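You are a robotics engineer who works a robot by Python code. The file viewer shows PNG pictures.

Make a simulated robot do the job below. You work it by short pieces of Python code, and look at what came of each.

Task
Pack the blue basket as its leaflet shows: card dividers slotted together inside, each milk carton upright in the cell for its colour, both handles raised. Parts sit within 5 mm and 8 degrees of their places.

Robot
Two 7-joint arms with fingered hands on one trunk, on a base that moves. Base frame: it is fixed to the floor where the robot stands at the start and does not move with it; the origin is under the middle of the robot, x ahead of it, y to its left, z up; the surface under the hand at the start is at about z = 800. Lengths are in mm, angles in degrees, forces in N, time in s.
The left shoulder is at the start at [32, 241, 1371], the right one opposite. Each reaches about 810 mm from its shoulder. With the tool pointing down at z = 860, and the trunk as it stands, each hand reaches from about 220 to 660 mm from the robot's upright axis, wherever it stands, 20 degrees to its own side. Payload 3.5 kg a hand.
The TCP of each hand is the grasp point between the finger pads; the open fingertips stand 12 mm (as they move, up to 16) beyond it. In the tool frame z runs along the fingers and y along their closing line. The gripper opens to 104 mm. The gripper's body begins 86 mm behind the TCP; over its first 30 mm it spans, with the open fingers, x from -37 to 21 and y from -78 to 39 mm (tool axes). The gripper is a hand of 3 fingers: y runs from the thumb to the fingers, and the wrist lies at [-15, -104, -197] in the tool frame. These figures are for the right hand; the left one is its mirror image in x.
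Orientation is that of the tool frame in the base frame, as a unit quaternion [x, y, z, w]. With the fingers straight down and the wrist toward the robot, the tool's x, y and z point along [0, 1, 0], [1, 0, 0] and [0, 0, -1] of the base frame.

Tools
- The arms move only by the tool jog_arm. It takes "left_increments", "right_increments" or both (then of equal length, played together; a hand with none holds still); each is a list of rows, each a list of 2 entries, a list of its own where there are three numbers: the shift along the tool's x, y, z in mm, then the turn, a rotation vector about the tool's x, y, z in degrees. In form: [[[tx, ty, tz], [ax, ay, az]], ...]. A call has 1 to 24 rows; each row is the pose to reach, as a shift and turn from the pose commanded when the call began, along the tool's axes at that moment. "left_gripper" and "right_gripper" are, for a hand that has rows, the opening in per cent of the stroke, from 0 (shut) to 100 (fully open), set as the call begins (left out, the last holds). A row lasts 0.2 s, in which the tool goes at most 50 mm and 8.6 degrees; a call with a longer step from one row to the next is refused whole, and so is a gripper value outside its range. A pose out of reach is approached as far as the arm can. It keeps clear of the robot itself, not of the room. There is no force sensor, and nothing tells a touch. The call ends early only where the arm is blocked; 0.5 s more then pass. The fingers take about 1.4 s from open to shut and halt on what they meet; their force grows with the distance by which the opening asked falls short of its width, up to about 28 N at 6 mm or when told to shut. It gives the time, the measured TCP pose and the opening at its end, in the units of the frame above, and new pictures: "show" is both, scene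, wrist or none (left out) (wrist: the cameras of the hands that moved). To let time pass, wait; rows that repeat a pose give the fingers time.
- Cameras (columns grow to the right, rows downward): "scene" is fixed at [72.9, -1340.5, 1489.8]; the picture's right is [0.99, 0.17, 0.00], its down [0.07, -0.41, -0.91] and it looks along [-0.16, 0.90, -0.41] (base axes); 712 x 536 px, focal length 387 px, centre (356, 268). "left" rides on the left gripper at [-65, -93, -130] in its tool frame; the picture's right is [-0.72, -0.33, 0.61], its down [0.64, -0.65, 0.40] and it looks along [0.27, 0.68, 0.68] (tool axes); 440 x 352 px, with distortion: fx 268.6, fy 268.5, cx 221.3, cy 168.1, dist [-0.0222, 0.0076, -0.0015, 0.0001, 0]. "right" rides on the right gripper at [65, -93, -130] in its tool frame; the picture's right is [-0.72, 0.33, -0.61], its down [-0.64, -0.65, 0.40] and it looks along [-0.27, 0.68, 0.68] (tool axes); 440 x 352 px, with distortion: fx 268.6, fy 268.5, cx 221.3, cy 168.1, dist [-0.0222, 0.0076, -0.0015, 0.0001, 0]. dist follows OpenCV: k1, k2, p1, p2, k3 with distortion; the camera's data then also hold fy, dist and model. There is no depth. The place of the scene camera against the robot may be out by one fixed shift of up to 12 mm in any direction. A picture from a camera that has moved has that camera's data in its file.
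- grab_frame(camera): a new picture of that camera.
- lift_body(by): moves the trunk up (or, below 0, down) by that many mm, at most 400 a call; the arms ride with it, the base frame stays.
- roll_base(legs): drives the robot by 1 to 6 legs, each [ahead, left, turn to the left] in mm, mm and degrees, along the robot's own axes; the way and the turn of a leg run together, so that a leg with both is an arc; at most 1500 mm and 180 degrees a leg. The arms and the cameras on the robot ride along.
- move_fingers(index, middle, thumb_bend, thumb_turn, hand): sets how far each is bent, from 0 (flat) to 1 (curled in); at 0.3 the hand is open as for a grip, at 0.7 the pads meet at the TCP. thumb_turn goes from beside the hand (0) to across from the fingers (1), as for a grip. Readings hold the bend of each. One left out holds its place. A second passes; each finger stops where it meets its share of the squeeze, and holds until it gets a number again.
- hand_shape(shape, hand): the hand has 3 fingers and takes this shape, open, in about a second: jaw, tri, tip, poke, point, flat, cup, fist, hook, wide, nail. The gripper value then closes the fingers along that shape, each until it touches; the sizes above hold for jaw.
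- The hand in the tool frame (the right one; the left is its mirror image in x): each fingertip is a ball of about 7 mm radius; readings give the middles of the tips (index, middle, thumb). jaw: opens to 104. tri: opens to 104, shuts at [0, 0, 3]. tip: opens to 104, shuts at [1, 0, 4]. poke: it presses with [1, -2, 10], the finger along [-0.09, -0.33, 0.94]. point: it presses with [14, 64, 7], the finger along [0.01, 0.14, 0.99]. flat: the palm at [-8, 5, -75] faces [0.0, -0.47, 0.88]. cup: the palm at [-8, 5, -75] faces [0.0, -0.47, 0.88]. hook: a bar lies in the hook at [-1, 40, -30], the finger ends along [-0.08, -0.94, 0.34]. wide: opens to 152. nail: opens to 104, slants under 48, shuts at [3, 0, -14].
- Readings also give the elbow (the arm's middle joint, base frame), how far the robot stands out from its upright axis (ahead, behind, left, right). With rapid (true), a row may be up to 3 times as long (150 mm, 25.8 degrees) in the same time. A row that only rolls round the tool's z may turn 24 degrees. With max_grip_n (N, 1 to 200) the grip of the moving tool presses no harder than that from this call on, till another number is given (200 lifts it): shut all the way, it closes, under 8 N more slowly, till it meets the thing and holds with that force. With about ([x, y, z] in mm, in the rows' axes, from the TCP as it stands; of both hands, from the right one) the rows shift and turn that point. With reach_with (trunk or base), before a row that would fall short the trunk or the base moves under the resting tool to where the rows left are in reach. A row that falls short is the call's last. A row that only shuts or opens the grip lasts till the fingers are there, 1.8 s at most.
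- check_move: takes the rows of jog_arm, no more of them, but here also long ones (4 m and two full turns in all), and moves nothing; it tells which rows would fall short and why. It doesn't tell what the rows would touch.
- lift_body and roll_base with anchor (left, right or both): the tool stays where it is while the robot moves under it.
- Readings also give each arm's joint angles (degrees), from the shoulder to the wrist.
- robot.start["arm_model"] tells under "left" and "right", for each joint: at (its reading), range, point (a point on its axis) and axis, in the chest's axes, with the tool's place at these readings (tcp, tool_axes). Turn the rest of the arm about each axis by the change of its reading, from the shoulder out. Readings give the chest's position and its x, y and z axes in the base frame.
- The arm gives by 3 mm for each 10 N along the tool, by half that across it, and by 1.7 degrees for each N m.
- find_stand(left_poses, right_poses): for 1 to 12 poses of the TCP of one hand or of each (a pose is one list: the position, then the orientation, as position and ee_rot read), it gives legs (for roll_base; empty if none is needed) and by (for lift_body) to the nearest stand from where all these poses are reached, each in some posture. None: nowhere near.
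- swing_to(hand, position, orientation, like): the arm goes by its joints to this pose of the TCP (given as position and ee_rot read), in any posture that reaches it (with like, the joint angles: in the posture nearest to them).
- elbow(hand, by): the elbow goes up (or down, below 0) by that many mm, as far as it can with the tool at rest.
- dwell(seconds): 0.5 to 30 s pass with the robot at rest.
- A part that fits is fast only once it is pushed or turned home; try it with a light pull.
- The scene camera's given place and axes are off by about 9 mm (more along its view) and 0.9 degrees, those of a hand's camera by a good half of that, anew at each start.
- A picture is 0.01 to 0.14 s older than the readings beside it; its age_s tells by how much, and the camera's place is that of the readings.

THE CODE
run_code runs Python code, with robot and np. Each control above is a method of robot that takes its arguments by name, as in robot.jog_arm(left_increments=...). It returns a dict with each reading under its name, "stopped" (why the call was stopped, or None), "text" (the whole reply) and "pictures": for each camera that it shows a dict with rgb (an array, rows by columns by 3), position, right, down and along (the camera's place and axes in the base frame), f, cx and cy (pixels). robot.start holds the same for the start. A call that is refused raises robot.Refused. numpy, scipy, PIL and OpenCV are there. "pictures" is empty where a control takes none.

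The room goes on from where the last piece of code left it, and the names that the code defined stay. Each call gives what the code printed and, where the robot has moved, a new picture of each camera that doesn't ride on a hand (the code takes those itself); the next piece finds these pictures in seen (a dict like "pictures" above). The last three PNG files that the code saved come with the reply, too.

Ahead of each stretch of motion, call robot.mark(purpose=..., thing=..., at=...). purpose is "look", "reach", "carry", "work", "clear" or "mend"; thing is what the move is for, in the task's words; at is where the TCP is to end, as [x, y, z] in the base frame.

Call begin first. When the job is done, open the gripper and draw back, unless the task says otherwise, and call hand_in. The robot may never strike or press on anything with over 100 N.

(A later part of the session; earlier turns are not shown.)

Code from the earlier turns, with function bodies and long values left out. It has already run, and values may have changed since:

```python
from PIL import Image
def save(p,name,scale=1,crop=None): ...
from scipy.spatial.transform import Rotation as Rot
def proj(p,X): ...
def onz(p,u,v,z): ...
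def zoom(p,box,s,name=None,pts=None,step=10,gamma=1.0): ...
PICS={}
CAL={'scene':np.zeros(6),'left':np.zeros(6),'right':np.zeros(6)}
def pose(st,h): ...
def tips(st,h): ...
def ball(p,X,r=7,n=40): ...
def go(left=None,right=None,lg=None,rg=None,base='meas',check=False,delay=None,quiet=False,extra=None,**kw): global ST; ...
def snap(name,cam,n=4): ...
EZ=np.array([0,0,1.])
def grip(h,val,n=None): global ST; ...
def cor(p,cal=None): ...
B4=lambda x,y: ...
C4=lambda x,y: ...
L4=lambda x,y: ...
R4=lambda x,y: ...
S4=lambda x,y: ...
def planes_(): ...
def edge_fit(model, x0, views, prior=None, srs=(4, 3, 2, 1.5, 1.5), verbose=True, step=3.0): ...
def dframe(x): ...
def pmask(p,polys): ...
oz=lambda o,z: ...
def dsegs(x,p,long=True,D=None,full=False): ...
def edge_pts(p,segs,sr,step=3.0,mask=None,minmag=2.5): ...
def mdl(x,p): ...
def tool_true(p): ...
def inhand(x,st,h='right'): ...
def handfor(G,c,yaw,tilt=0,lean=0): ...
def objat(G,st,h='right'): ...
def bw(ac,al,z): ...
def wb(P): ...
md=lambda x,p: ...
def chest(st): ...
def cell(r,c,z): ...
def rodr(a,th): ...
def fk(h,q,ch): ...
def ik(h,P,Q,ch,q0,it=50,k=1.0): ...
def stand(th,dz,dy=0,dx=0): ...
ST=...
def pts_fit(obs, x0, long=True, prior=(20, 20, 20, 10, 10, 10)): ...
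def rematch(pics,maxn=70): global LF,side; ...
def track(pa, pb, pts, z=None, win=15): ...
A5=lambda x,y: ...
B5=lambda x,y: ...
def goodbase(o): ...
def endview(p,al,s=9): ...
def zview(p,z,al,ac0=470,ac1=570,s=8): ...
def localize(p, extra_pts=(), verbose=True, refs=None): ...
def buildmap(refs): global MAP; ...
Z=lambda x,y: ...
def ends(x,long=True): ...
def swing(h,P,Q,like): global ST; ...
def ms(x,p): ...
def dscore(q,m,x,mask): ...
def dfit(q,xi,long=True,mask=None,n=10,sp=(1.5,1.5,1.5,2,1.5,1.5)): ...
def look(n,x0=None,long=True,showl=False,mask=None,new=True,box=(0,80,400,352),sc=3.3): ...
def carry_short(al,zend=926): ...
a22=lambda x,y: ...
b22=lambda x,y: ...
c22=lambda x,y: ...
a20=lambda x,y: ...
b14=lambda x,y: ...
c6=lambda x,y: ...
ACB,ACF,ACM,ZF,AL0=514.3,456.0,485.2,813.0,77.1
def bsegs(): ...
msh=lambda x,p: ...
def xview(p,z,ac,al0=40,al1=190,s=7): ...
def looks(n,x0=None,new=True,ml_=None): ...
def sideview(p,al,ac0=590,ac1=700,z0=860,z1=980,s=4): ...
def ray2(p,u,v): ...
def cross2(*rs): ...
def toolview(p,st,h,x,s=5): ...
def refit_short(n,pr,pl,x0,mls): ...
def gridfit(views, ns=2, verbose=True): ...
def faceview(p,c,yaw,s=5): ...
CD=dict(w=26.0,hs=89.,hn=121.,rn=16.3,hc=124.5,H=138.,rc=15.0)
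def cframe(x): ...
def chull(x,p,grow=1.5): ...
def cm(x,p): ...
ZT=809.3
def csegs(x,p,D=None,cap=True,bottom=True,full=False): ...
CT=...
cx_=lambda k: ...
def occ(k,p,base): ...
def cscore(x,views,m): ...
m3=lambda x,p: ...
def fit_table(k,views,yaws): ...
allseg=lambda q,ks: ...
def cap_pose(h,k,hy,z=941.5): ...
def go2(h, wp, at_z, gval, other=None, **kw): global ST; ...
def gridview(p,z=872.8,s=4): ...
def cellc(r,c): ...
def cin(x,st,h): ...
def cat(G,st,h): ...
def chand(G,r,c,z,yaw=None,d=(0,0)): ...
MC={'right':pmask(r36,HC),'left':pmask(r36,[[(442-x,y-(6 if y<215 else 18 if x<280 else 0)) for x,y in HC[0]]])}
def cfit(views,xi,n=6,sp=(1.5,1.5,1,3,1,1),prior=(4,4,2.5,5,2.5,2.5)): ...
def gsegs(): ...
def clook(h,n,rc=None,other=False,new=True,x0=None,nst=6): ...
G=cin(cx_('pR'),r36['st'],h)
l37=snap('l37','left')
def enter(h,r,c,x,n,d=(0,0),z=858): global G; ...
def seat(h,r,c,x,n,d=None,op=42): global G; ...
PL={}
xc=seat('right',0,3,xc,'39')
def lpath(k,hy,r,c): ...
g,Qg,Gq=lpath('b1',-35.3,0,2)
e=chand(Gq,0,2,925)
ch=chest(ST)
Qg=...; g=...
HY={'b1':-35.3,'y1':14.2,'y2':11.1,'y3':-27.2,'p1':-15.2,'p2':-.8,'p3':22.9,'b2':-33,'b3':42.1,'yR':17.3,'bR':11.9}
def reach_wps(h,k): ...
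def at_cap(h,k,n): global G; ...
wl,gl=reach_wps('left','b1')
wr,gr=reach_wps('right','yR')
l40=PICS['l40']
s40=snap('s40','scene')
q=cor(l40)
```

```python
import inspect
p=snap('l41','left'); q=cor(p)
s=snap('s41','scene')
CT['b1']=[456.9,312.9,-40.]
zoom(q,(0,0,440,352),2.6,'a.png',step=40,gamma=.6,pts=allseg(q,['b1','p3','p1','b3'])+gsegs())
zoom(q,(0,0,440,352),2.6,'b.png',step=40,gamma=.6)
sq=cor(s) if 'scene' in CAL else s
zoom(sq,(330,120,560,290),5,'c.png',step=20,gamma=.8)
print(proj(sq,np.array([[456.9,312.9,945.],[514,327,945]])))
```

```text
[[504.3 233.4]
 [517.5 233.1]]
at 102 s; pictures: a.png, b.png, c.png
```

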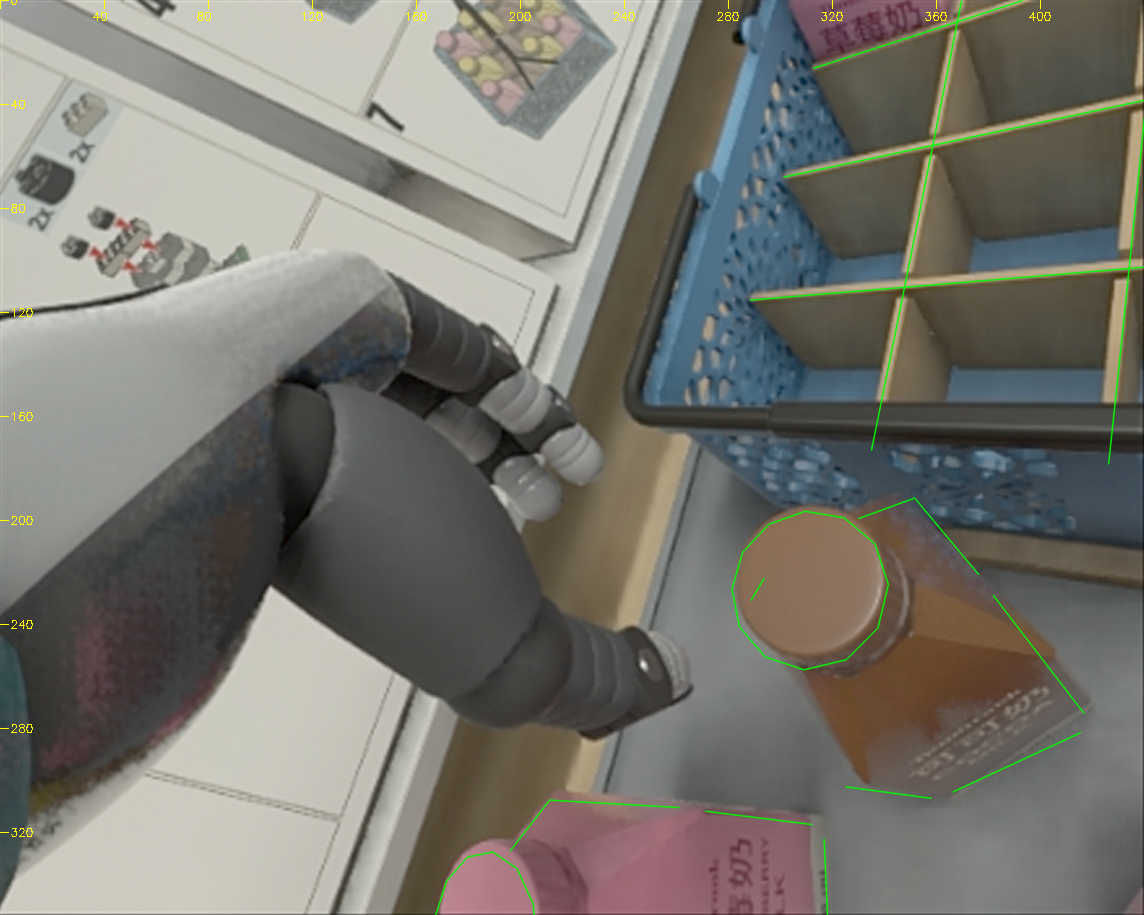

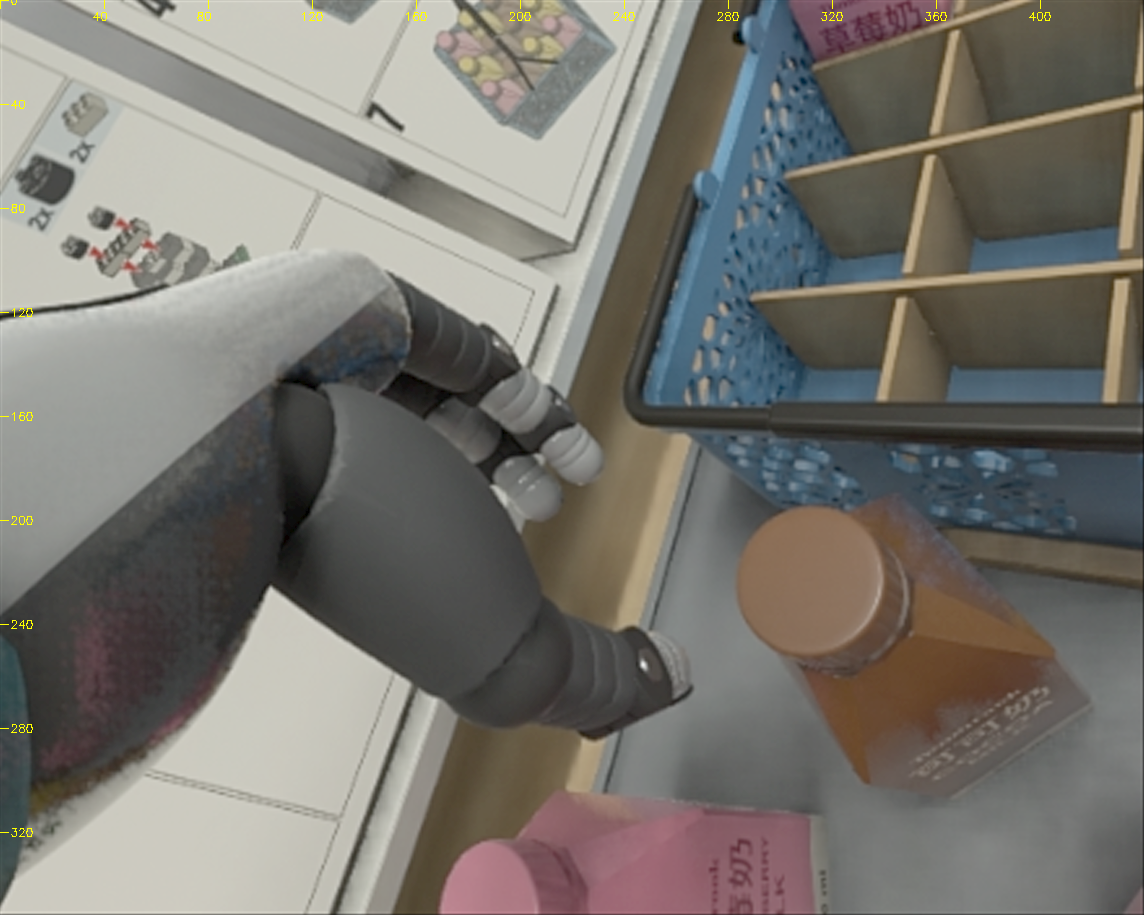

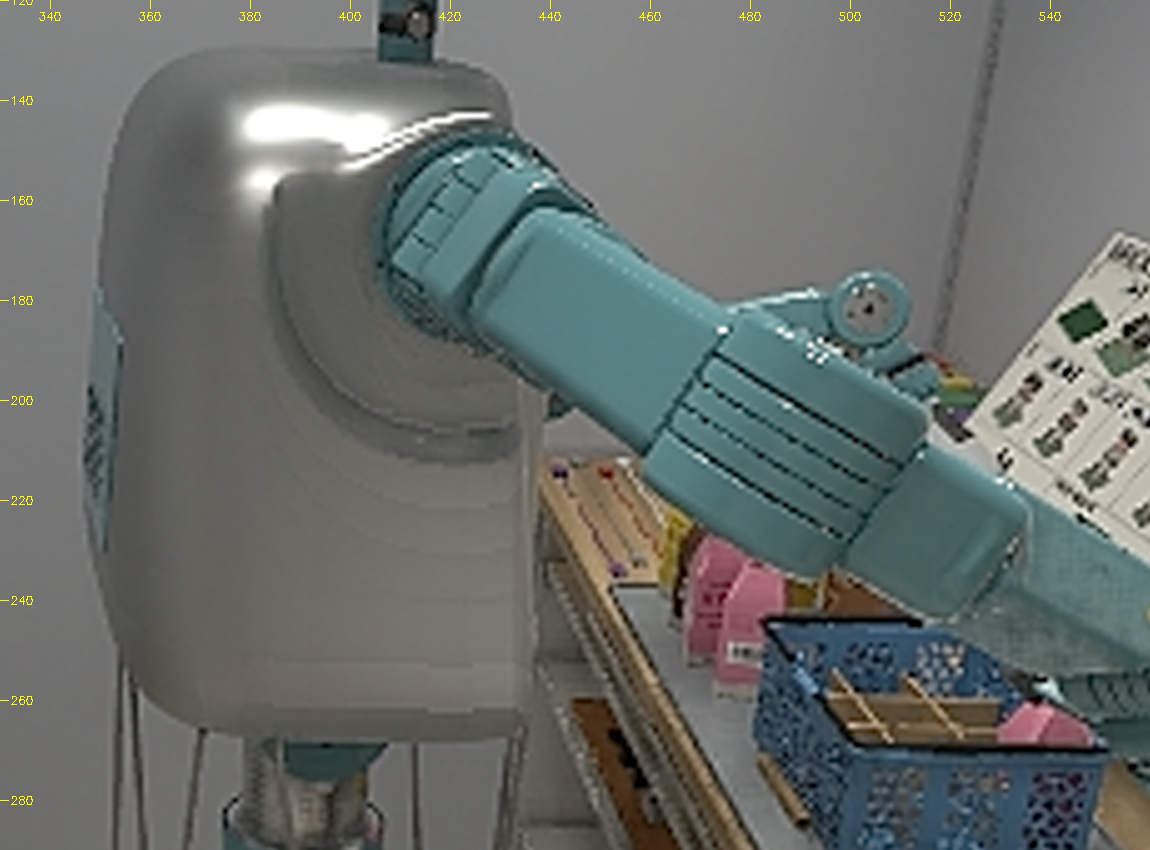

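```python
q=localize(PICS['l41']); full=np.ones(q['rgb'].shape[:2],bool)
mk=np.zeros_like(MC['left']); mk[180:320,275:439]=1
res=[]
for y0 in (-45,-40,-35,-30,-25,-20):
    x=edge_fit(m3,np.array([456.9,312.9,y0]),[(q,mk)],prior=[4,4,8],srs=(6,4,2,1.5,1),verbose=False); res.append((cscore(x,[(q,mk)],m3),x)); print(res[-1])
x=max(res,key=lambda a:a[0])[1]
x6=cfit([(q,mk)],[x[0],x[1],ZT,x[2],0,0]); print(x6)
zoom(q,(260,170,440,330),6,'a.png',step=20,gamma=.6,pts=[np.array(s_) for s_ in csegs([x[0],x[1],ZT,x[2],0,0],q,full=True)])
CT['b1']=list(x); print(type(MC['left']),MC['left'].dtype)
```

```text
loc l41 26 [-1.39, 1.09, -1.18, 0.0, 0.03, 0.03] med 0.08
(np.int64(49), array([458.2, 313.1, -42.6]))
(np.int64(56), array([458.1, 313.1, -37.7]))
(np.int64(79), array([458.2, 313. , -33.9]))
(np.int64(79), array([458.2, 313. , -33.9]))
(np.int64(58), array([458.4, 313. , -33.3]))
(np.int64(58), array([458.4, 313. , -33.3]))
fit [458.38, 313.56, 807.62, -33.16, 0.42, 0.24] sd [0.14, 0.17, 0.32, 0.32, 0.09, 0.06] n [117] med 0.22
score 91
[458.4 313.6 807.6 -33.2   0.4   0.2]
<class 'numpy.ndarray'> uint8
at 102 s; pictures: a.png
```

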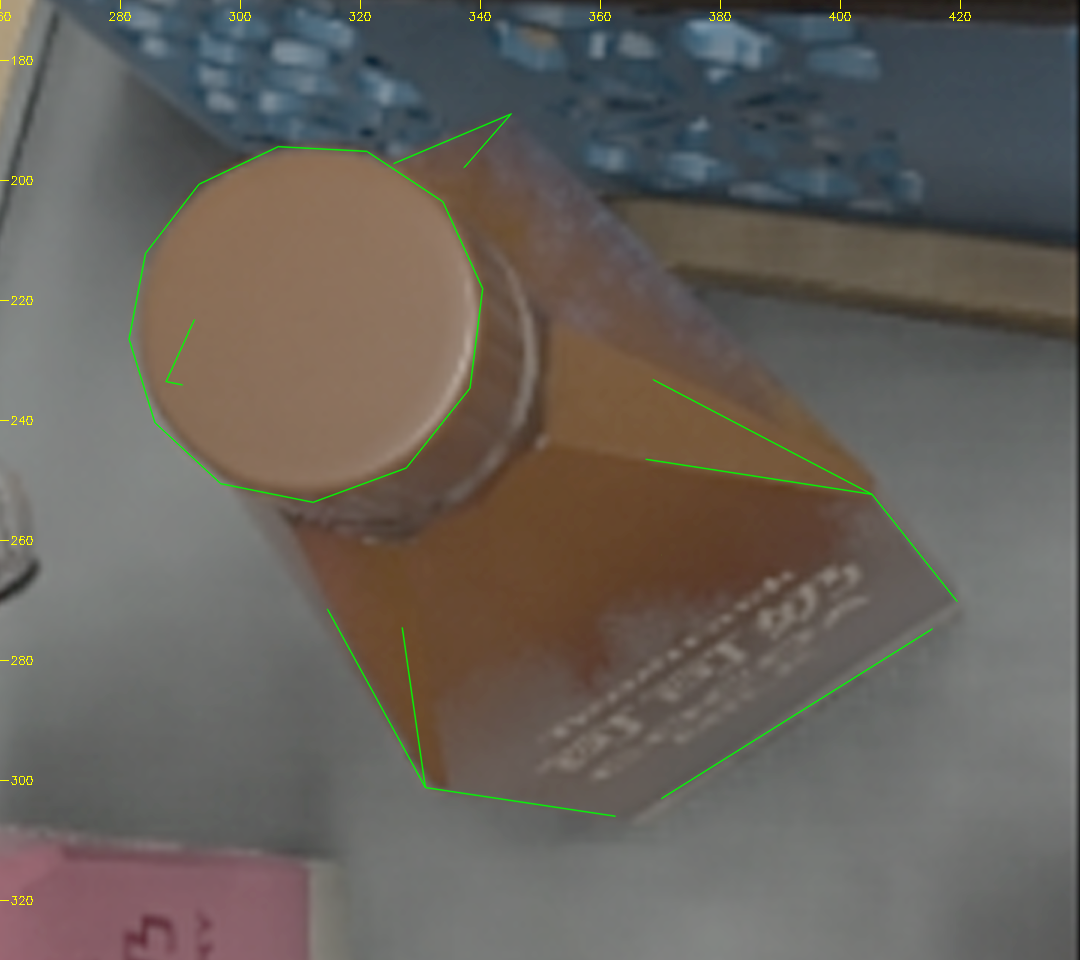

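```python
CT['b1']=[458.3,313.2,-33.5]; HY['b1']=-33.5
P,Q=pose(ST,'left'); g,Qg=cap_pose('left','b1',HY['b1'])
robot.mark(purpose='mend',thing='brown milk carton',at=g.tolist())
go(left=[(P+[0,0,32],None,30),(np.r_[g[:2],976],Qg,30),(g+16*EZ,Qg,22),(g,Qg,14)],v=35,acc=16)
x=at_cap('left','b1','42')
```

```text
6 rows, clock 104.1
left [457.  310.8 940.2] ypr [-33.8   0.1  -0.2] gap 49.5 j [ 36.  26. -25.  91.  52. -75. -24.] elb [ 106.  406. 1070.] dcmd [-0.2  3.2  1.1]
loc l42 38 [-0.62, 0.56, -0.93, -0.0, 0.03, 0.03] med 0.07
b1 score 76 [459.2 313.5 807.8 -32.    0.    0. ] was [458.3 313.2 809.3 -33.5] cap in hand [3.5 0.3 2.4]
at 104 s; pictures: scene, a.png
```

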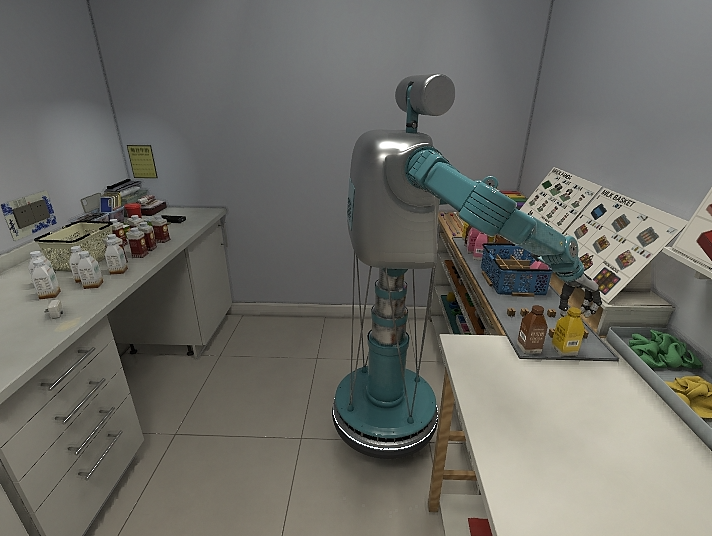

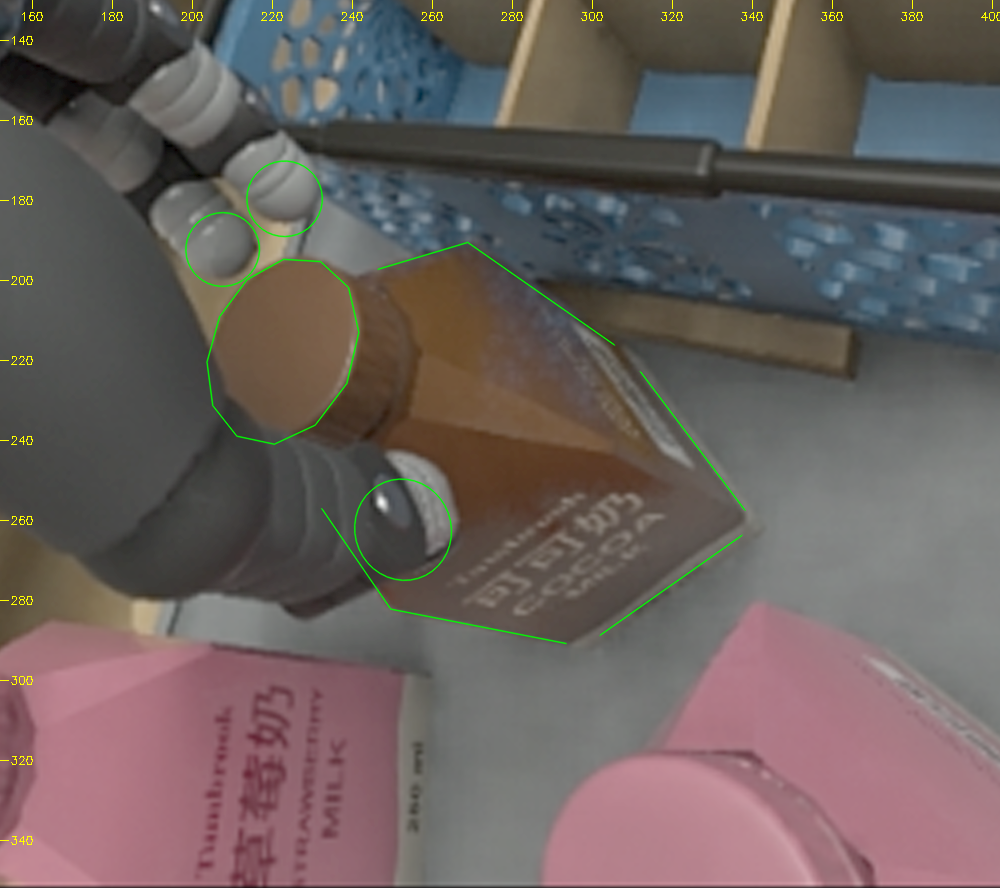

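```python
def carry(h,r,c,zc=940,zend=925,thing='milk carton'):
    P,Q=pose(ST,h); Pe,Qe=chand(G,r,c,zend); dz=zc-ZT; u=(Pe-P)*[1,1,0]; u/=np.linalg.norm(u)
    robot.mark(purpose='carry',thing=thing,at=chand(G,r,c,ZF)[0].tolist())
    Pm=Pe+(zc-zend)*EZ
    return [(P+[0,0,25],None,18),(P+[0,0,dz],None),(Pm,Qe),(Pe,Qe,20)]
grip('left',0,20)
print(ST['left_finger_gap'])
wp=carry('left',0,2,942,925,'brown milk carton')
go(left=wp,v=40,acc=16,check=True)
go(left=wp,v=40,acc=16)
x=clook('left','43',(0,2))
```

```text
grip left gap 22.6 [[-6.4, 16.2, 4.3], [10.7, 16.5, 3.8], [-0.2, -21.1, 2.8]] [456.8, 310.7, 940.1] 105.9 None
22.6
12 rows: every row is in reach
left fingertips at the last pose, as now bent (base frame): [[551.0, 109.0, 1053.0], [551.0, 126.0, 1053.0], [514.0, 112.0, 1054.0]]
12 rows, clock 108.8
left [ 534.3  112.8 1056.6] ypr [ 5.3  0.1 -0.2] gap 20.6 j [ 61.  -0. -52.  85.  20. -93.  44.] elb [ 236.  290. 1138.] dcmd [-0.1  2.  -0.8]
loc l43 47 [-0.5, 1.56, -1.77, 0.02, -0.01, -0.0] med 0.07
fit [534.57, 117.96, 922.92, 8.88, -0.04, -0.19] sd [0.11, 0.17, 0.39, 0.34, 0.1, 0.12] n [97] med 0.15
score 81
carton bottom [545.2  49.6 922.9] yaw 8.9 tilt [-0.04, -0.19] cap in hand [5.3 0.3 3.7] cell [545.4  48.8]
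at 109 s; pictures: scene, a.png
```

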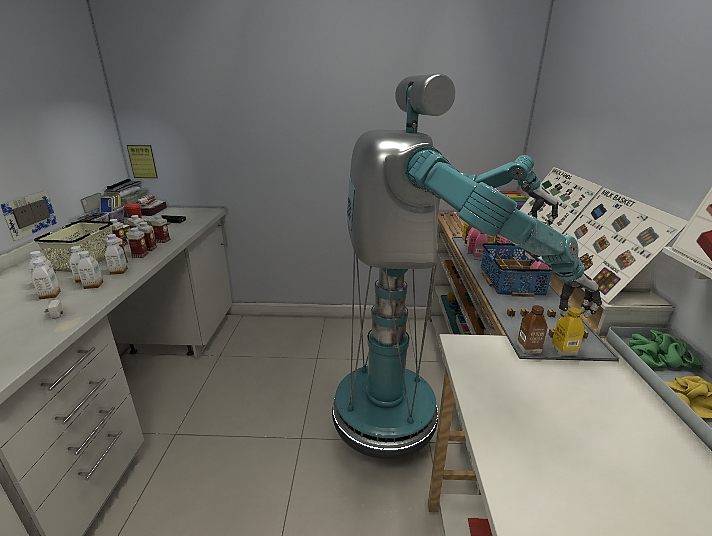

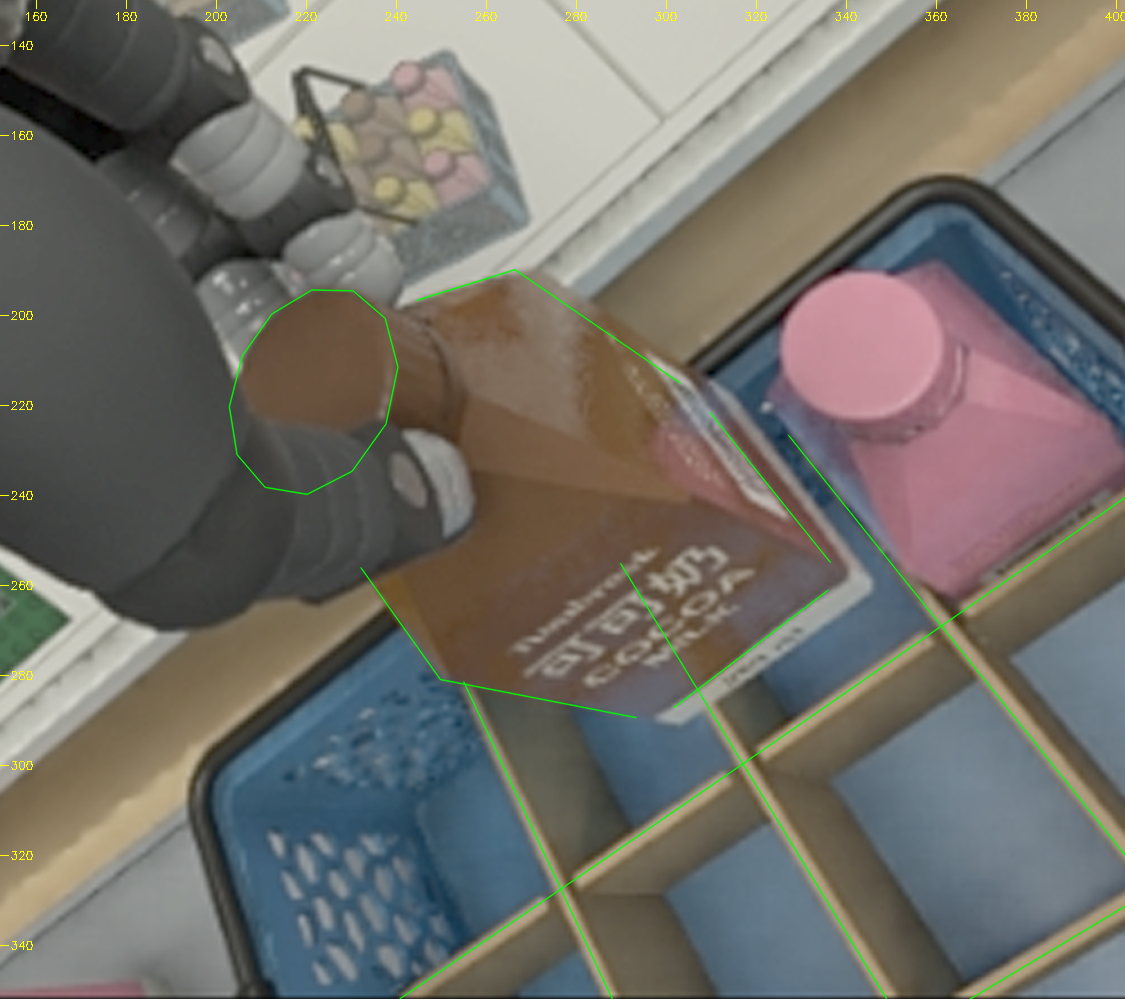

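```python
q=cor(PICS['l43']); 
def wfit(q,h,xi,n=24,sp=(3,3,1.5,4,2,2),prior=(6,6,2.5,6,4,4)):
    m=lambda x,p:csegs(x,p); rng=np.random.default_rng(2); out=[]; views=[(q,MC[h])]
    for k in range(n):
        x0=np.array(xi)+(rng.normal(size=6)*sp if k else 0)
        # keep the cap where it was: shift bottom against tilt
        d=np.radians(x0[4:]-np.array(xi)[4:]); x0[:2]=np.array(xi)[:2]+rng.normal(size=2)*(0.8 if k else 0)-130*np.array([d[1],-d[0]])
        x=edge_fit(m,x0,views,prior=prior,srs=(4,3,2,1.5),verbose=False,step=4); out.append((cscore(x,views,m),x))
    out.sort(key=lambda a:-a[0]); return out
out=wfit(q,'left',x,n=30)
for s_,x_ in out[:12]: print(s_,wb(x_[:3]),x_[3:])
xb=out[0][1]
im=zoom(q,(190,170,370,310),6.5,'a.png',step=20,gamma=.6,pts=[np.array(s_) for s_ in csegs(xb,q,full=True)])
zoom(q,(190,170,370,310),6.5,'b.png',step=20,gamma=.6)
Image.fromarray((q['rgb']*(0.4+0.6*(MC['left']>0))[...,None]).astype(np.uint8)).resize((880,704)).save('c.png')
```

```text
97 [540.   43.5 924.7] [ 6.8 -2.3  1.2]
81 [545.2  49.6 922.7] [ 9.  -0.1 -0.1]
81 [545.2  49.6 922.6] [ 9.1 -0.1 -0.1]
80 [545.2  49.5 922.8] [ 9.  -0.1 -0.2]
78 [545.3  49.8 922.4] [ 9.1 -0.  -0.1]
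77 [547.4  44.6 914.9] [ 6.9 -3.3  1. ]
77 [545.2  49.6 922.7] [ 8.8 -0.1 -0.1]
75 [545.3  49.8 922.5] [ 9.2 -0.  -0.1]
67 [543.7  47.7 921.8] [13.5 -1.8  0.8]
66 [545.7  52.7 921.1] [8.8 1.1 0.6]
62 [540.5  49.9 922.3] [ 6.5 -0.4  3.4]
62 [544.5  46.  925.2] [ 8.  -1.9 -1.1]
at 109 s; pictures: a.png, b.png, c.png
```

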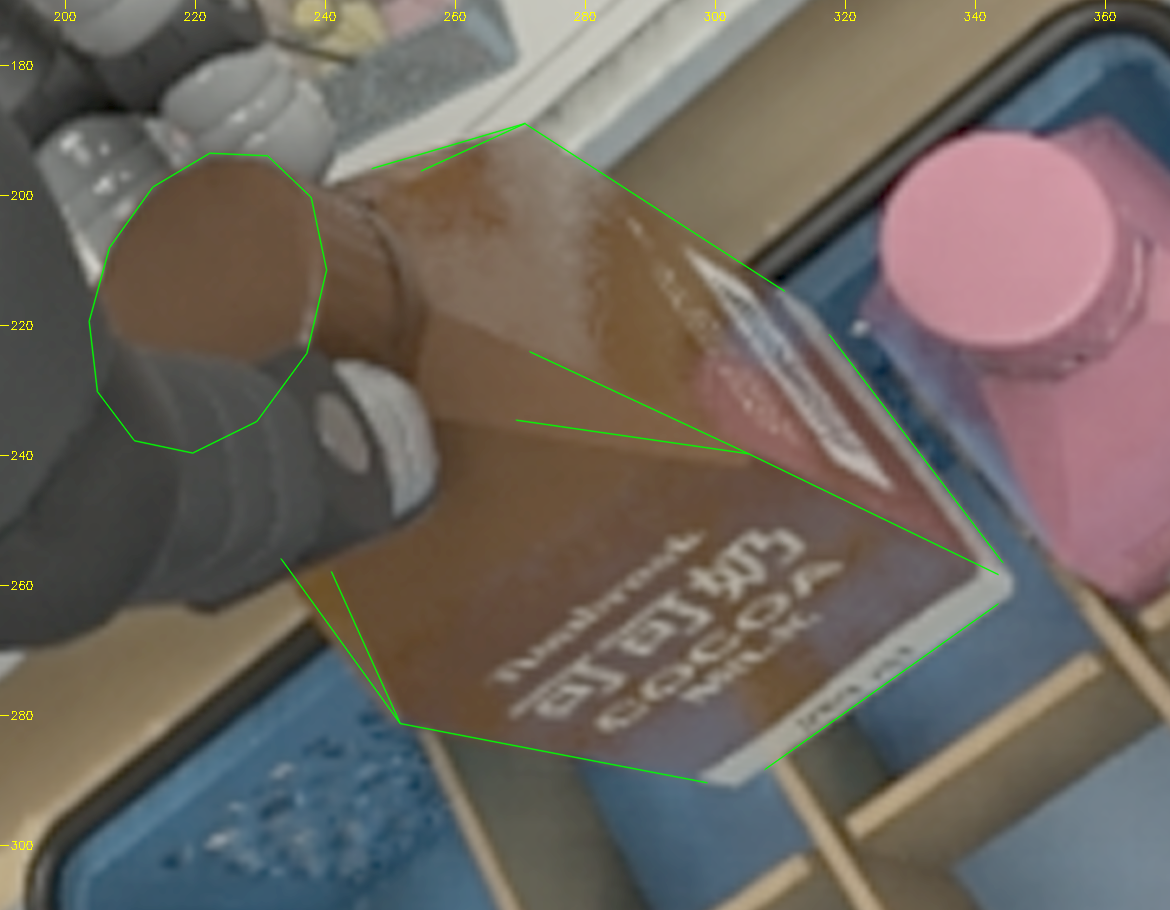

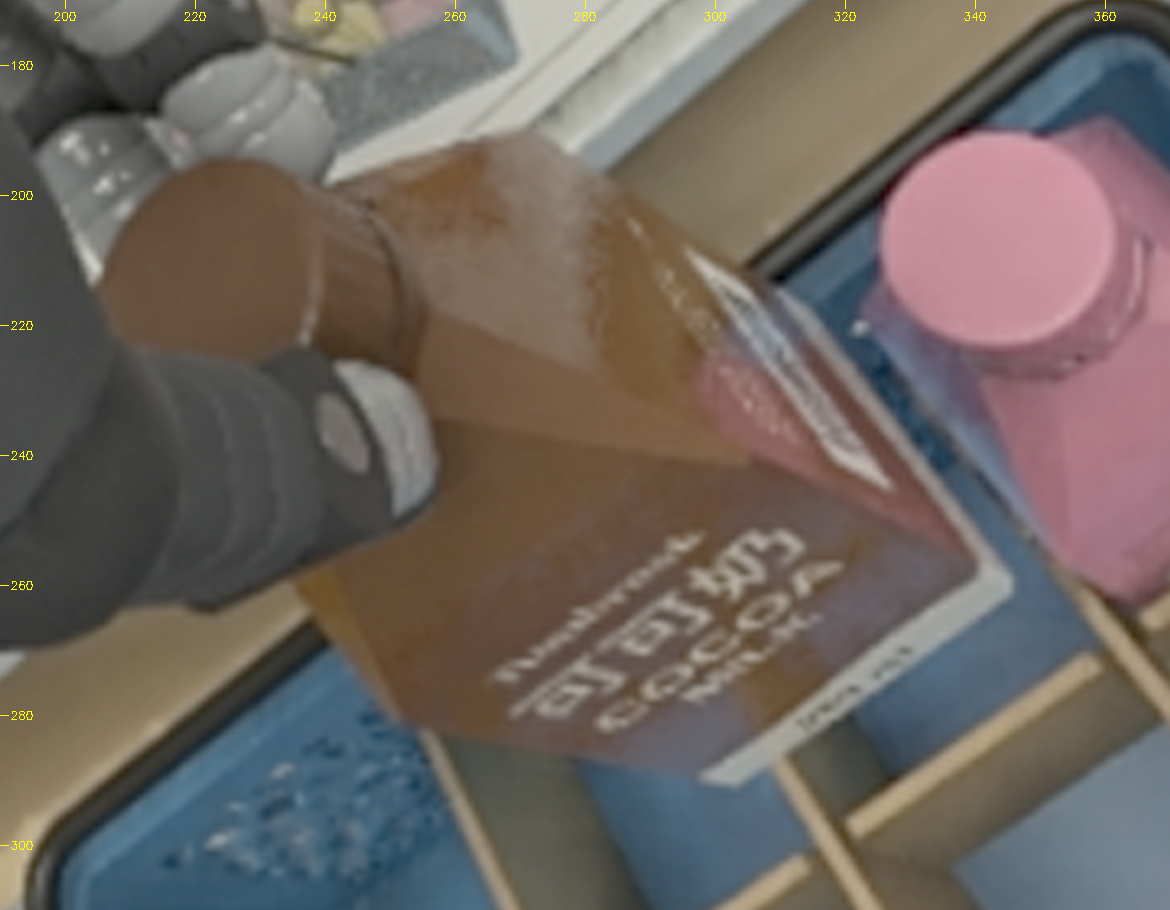

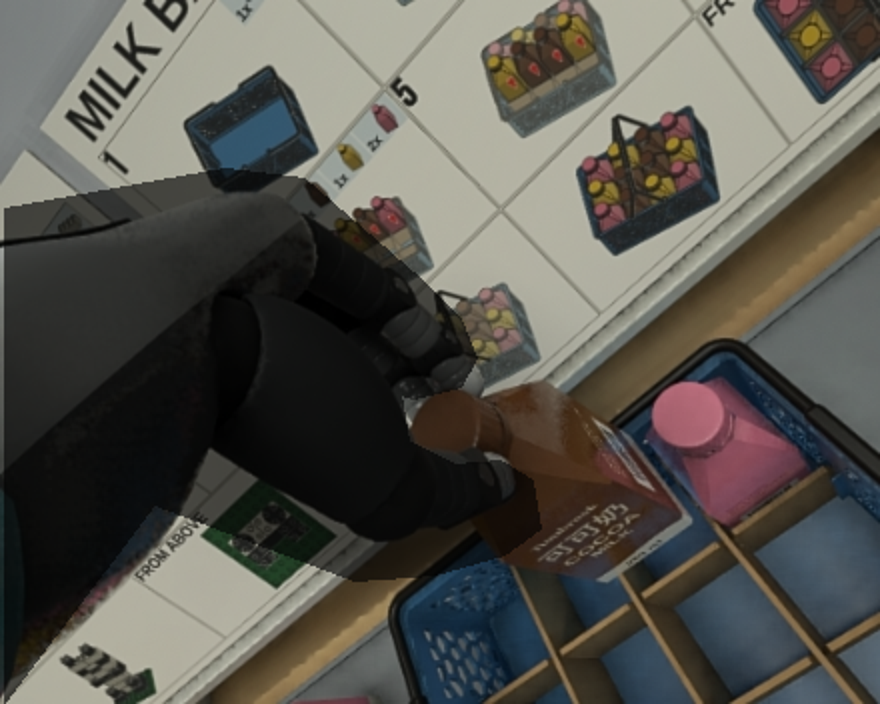

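```python
csegs0=csegs
def csegs(x,p,D=None,cap=True,bottom=True,full=False,hb=None):
    S_=csegs0(x,p,D,cap,bottom,full); hb=HB if hb is None else hb
    c,Q=cframe(x); M=Q.as_matrix(); cam=M.T@(p['position']-c); w=CD['w']; W=lambda v:c+M@np.array(v,float); z0=W([0,0,0])
    N=[np.array([np.cos(a),np.sin(a)]) for a in np.radians([0,90,180,270])]
    for i in range(4):
        tg=N[(i+1)%4]*(w-5)
        S_.append((W([*(N[i]*w+tg),hb]),W([*(N[i]*w-tg),hb])) if N[i]@cam[:2]>w+6 and bottom else (z0,z0))
    return S_
HB=12
for hb in (8,10,11,12,13,14,15,16,18):
    HB=hb; print(hb,cscore(xb,[(q,MC['left'])],lambda x,p:csegs(x,p)))
mm=lambda x,p:csegs(x[:6],p,hb=x[6])
xx=edge_fit(mm,np.r_[xb,13],[(q,MC['left'])],prior=[4,4,2.5,5,2.5,2.5,4],srs=(2,1.5,1),step=2)
print(wb(xx[:3]),xx[3:],CD)
```

```text
8 117
10 97
11 106
12 105
13 101
14 97
15 97
16 104
18 124
fit [530.12, 111.44, 924.85, 7.11, -2.17, 1.26, 18.48] sd [0.1, 0.1, 0.34, 0.22, 0.08, 0.11, 0.36] n [140] med 0.13
[539.9  43.7 924.8] [ 7.1 -2.2  1.3 18.5] {'w': 25.9, 'hs': 88.0, 'hn': 120.5, 'rn': 17.0, 'hc': 124.5, 'H': 136.4, 'rc': 15.3}
at 109 s; pictures: none, as the robot has not moved
```

```python
xb=xx[:6]
pts=[np.array(s_) for hb in (8,18) for s_ in csegs(xb,q,hb=hb)[-4:]]
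zoom(q,(280,220,360,300),12,'a.png',step=20,gamma=.6,pts=pts)
for hb in np.arange(6,10.1,.5): HB=hb; print(hb,cscore(xb,[(q,MC['left'])],lambda x,p:csegs(x,p)))
```

```text
6.0 120
6.5 119
7.0 117
7.5 116
8.0 111
8.5 103
9.0 100
9.5 96
10.0 96
at 109 s; pictures: a.png
```

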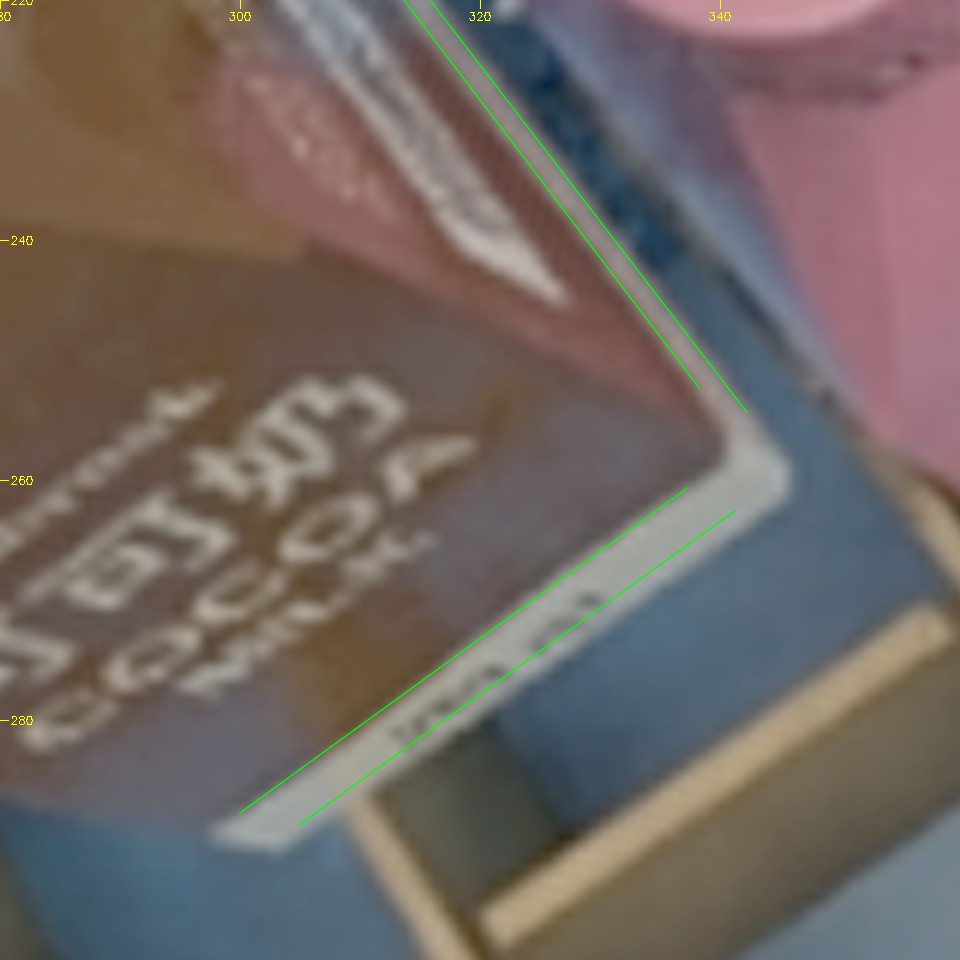

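```python
HB=18.2
def clook(h,n,rc=None,new=True,x0=None,nst=16):
    nm=h[0]+n; p=snap(nm,h) if new else PICS[nm]; q=localize(p); xi=cat(G,ST,h) if x0 is None else np.array(x0)
    out=wfit(q,h,xi,n=nst) if nst>4 else wfit(q,h,xi,n=6,sp=(1,1,1,2,.8,.8))
    x=edge_fit(lambda x,p:csegs(x,p),out[0][1],[(q,MC[h])],prior=(4,4,2.5,5,2.5,2.5),srs=(1.5,1),step=2,verbose=False)
    w_=wb(x[:3]); Gn=cin(x,ST,h); capt=Gn[0]+Gn[1].apply([0,0,130])
    print('scores',[int(o[0]) for o in out[:6]],'expected',wb(xi[:3]),xi[3:])
    print('carton bottom',w_,'yaw',round(x[3],1),'tilt',np.round(x[4:],2).tolist(),'cap in hand',capt,'cell',np.round(cellc(*rc),1) if rc else '','gap',ST[h+'_finger_gap'])
    box=(40,130,290,352) if h=='right' else (152,130,402,352)
    zoom(q,box,4.5,'a.png',step=20,gamma=.6,pts=[np.array(s_) for s_ in csegs(x,q)]+gsegs())
    return x
x=clook('left','43',(0,2),new=False,x0=xb,nst=2)
x=enter('left',0,2,x,'44')
```

```text
loc l43 47 [-0.5, 1.56, -1.77, 0.02, -0.01, -0.0] med 0.07
scores [131, 130, 130, 130, 130, 130] expected [539.9  43.7 924.8] [ 7.1 -2.2  1.3]
carton bottom [540.   43.7 924.8] yaw 7.1 tilt [-2.17, 1.27] cap in hand [ 3.7 -0.9  1.9] cell [545.4  48.8] gap 20.6
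9 rows, clock 111.1
left [536.7 114.8 990.1] ypr [ 5.7 -1.7  1.9] gap 20.2 j [ 55.   1. -56.  82.  13. -84.  46.] elb [ 219.  292. 1110.] dcmd [ 0.2  3.5 -0.5]
loc l44 20 [-0.37, 2.61, -1.87, 0.02, -0.01, 0.1] med 0.12
scores [123, 123, 122, 122, 122, 85] expected [547.3  49.6 858.3] [ 7.5 -0.1 -0.5]
carton bottom [546.5  49.5 858.5] yaw 9.1 tilt [-0.05, -0.17] cap in hand [ 3.5 -0.9  1.7] cell [545.4  48.8] gap 20.2
at 111 s; pictures: scene, a.png
```

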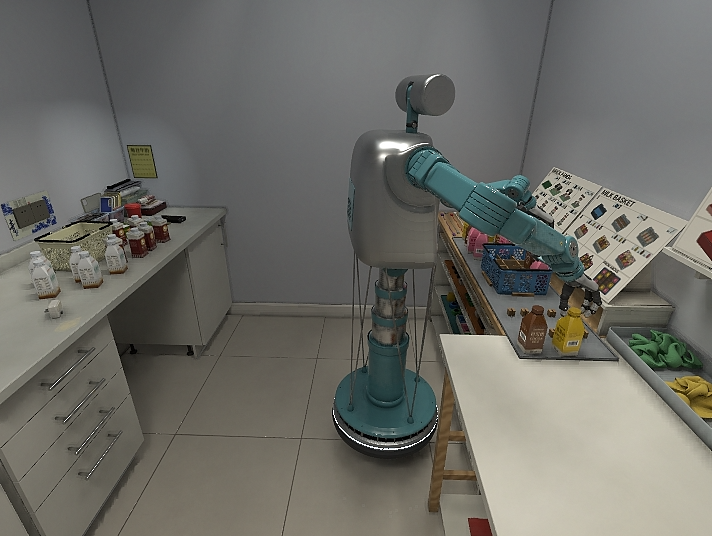

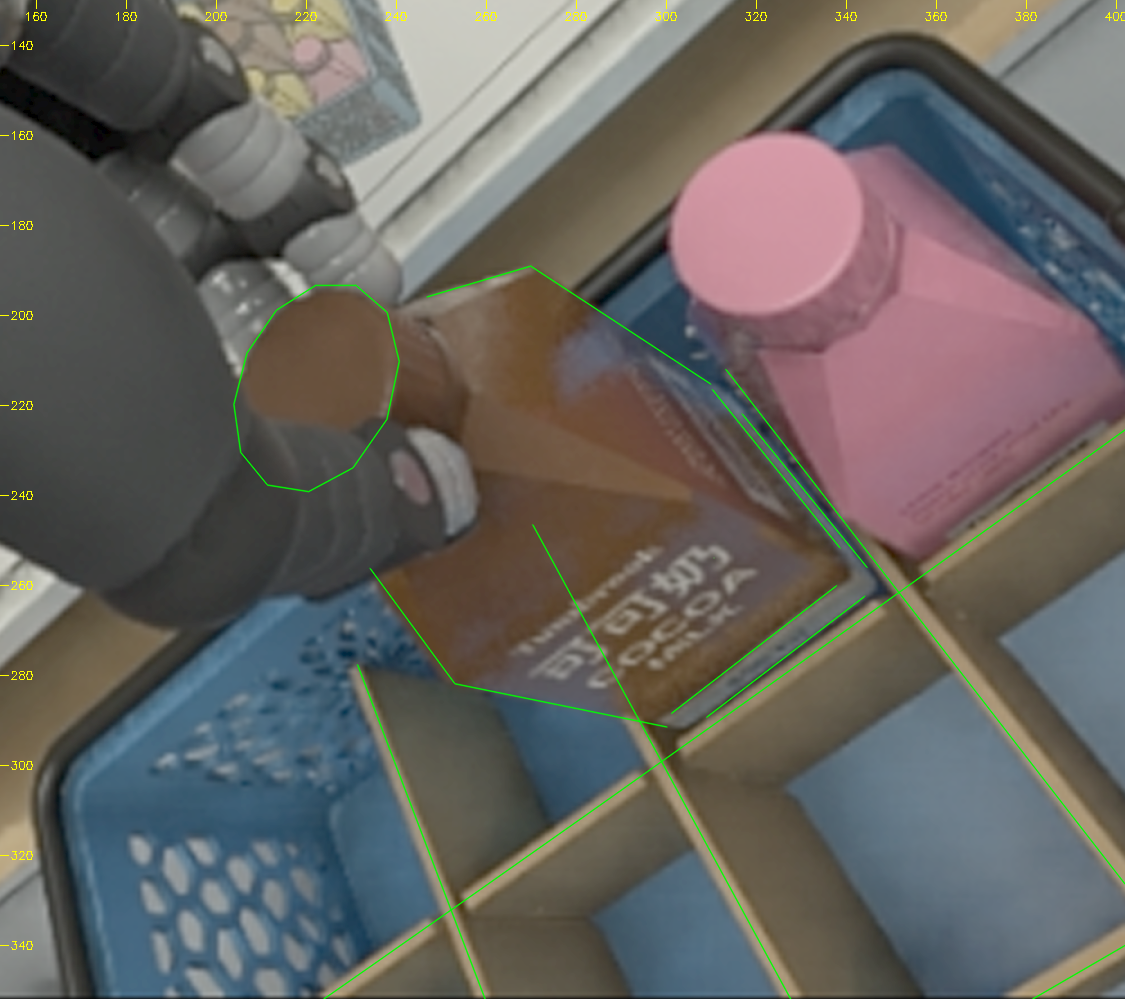

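```python
x=seat('left',0,2,x,'45')
```

```text
4 rows, clock 112.5
left [537.  114.4 945.3] ypr [ 4.  -1.6  1.8] gap 20.3 j [ 52.   2. -59.  78.  12. -77.  46.] elb [ 212.  289. 1099.] dcmd [0.9 3.8 0.9]
grip left gap 44.0 [[-6.2, 27.8, 3.8], [11.2, 29.8, 4.3], [-0.9, -29.8, 2.9]] [536.7, 113.6, 945.3] 114.0 None
loc l45 13 [-2.11, 1.51, -1.14, 0.02, 0.03, 0.11] med 0.14
scores [72, 72, 70, 64, 64, 64] expected [546.   48.1 813.7] [ 7.4 -0.2  0. ]
carton bottom [548.8  51.7 813.3] yaw 5.8 tilt [0.58, 0.07] cap in hand [5.4 1.6 2.2] cell [545.4  48.8] gap 44.0
at 114 s; pictures: scene, a.png
```

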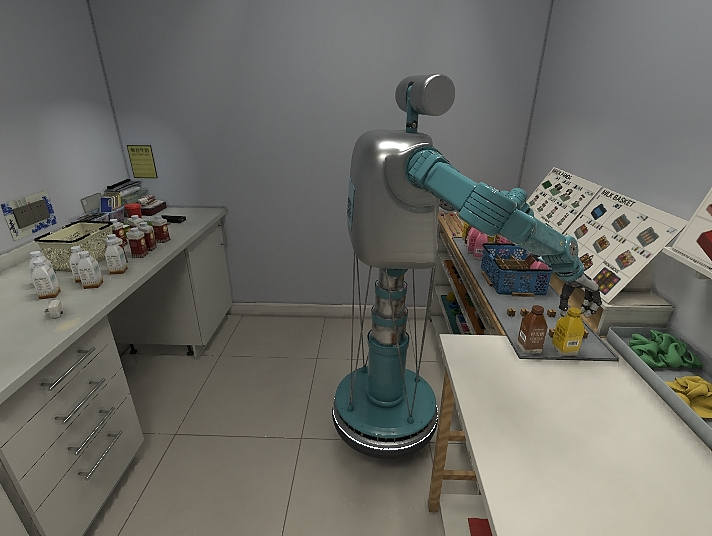

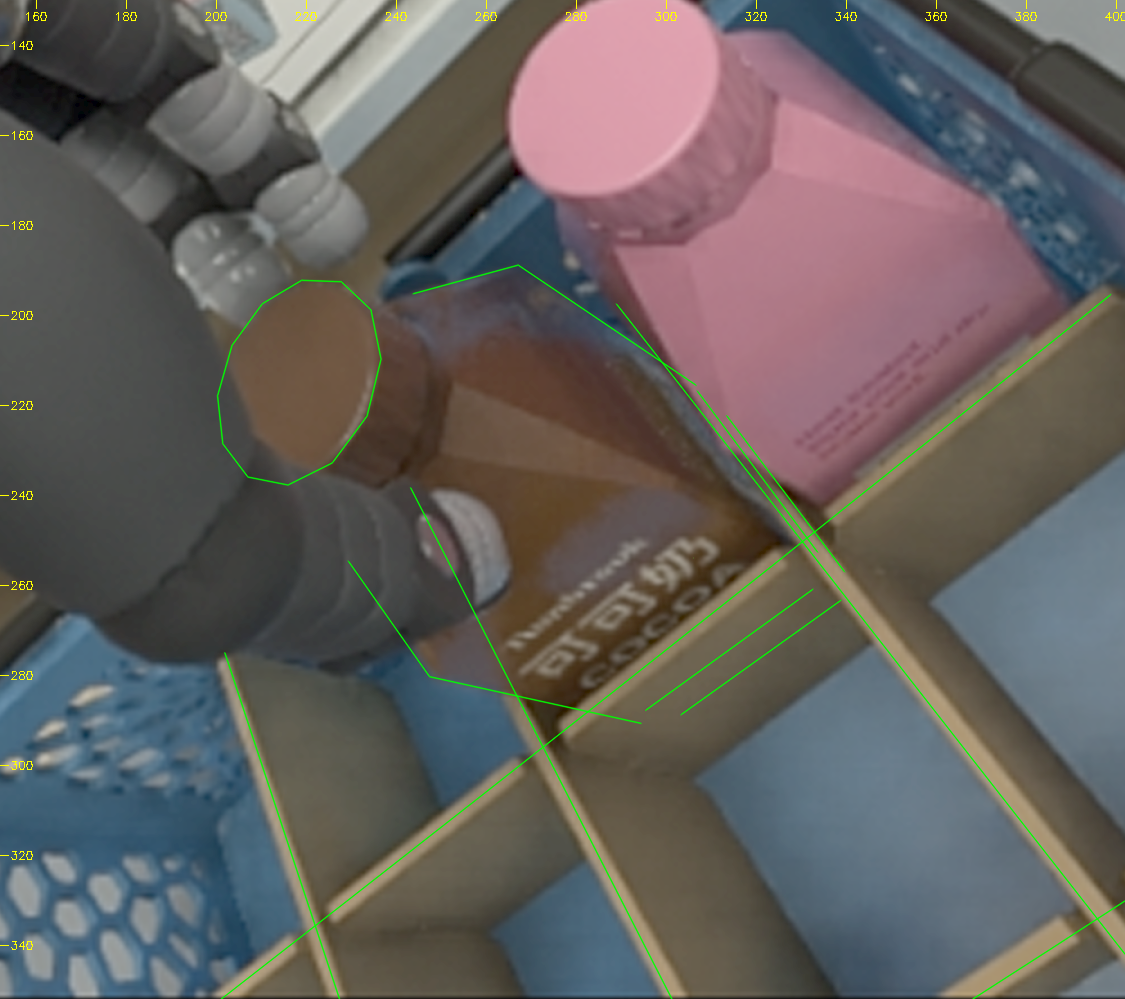

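```python
def pre(h,k,n,thing,op=47,extra_go=None):
    P,Q=pose(ST,h); g,Qg=cap_pose(h,k,HY[k]); u=(P-g)*[1,1,0]; u/=np.linalg.norm(u); wp=[]
    if P[2]<980: wp+=[(P+[0,0,20],None,25),(np.r_[P[:2],992],None)]
    wp+=[(np.r_[g[:2],992]+10*u,Qg),(np.r_[g[:2],968],Qg,25)]
    robot.mark(purpose='reach',thing=thing,at=g.tolist())
    go(**{h:wp,h[0]+'g':op},v=48,acc=18)
    return prefit(h,k,n)
def prefit(h,k,n,new=True):
    p=snap(h[0]+n,h) if new else PICS[h[0]+n]; q=localize(p); x0=cx_(k); x0[3]=HY[k]; mk=MC[h]
    m4=lambda x,p:csegs([x[0],x[1],x[2],x[3],0,0],p); res=[]
    for dyaw in (0,-5,5):
      for dx,dy in ((0,0),(2,0),(-2,0),(0,2),(0,-2)):
        x=edge_fit(m4,x0[:4]+[dx,dy,0,dyaw],[(q,mk)],prior=[4,4,1,6],srs=(4,2,1.5,1),verbose=False); res.append((cscore(x,[(q,mk)],m4),x))
    res.sort(key=lambda a:-a[0]); x=np.r_[res[0][1],0,0]; print(k,'scores',[int(a[0]) for a in res[:6]],x[:4],'was',x0[:4])
    box=(0,100,330,352) if h=='right' else (110,100,440,352)
    oth=[o for o in CT if o!=k and o not in DONE and np.linalg.norm(np.array(CT[o][:2])-x[:2])<160]
    zoom(q,box,3.4,'a.png' if h=='left' else 'b.png',step=20,gamma=.6,pts=[np.array(s_) for s_ in csegs(x,q)]+allseg(q,oth)); return x
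DONE={'pR','b1'}
x=pre('left','y1','46','yellow milk carton')
```

```text
13 rows, clock 117.1
left [431.5 552.2 969.7] ypr [14.   0.3  0.4] gap 48.0 j [ 40.  52. -31.  83.  51. -61.  13.] elb [  50.  504. 1147.] dcmd [-2.1  2.5  1.8]
localize: too few 0
y1 scores [98, 98, 97, 97, 97, 97] [430.7 553.3 810.8  14.5] was [430.3 554.4 809.3  14.2]
at 117 s; pictures: scene, a.png
```

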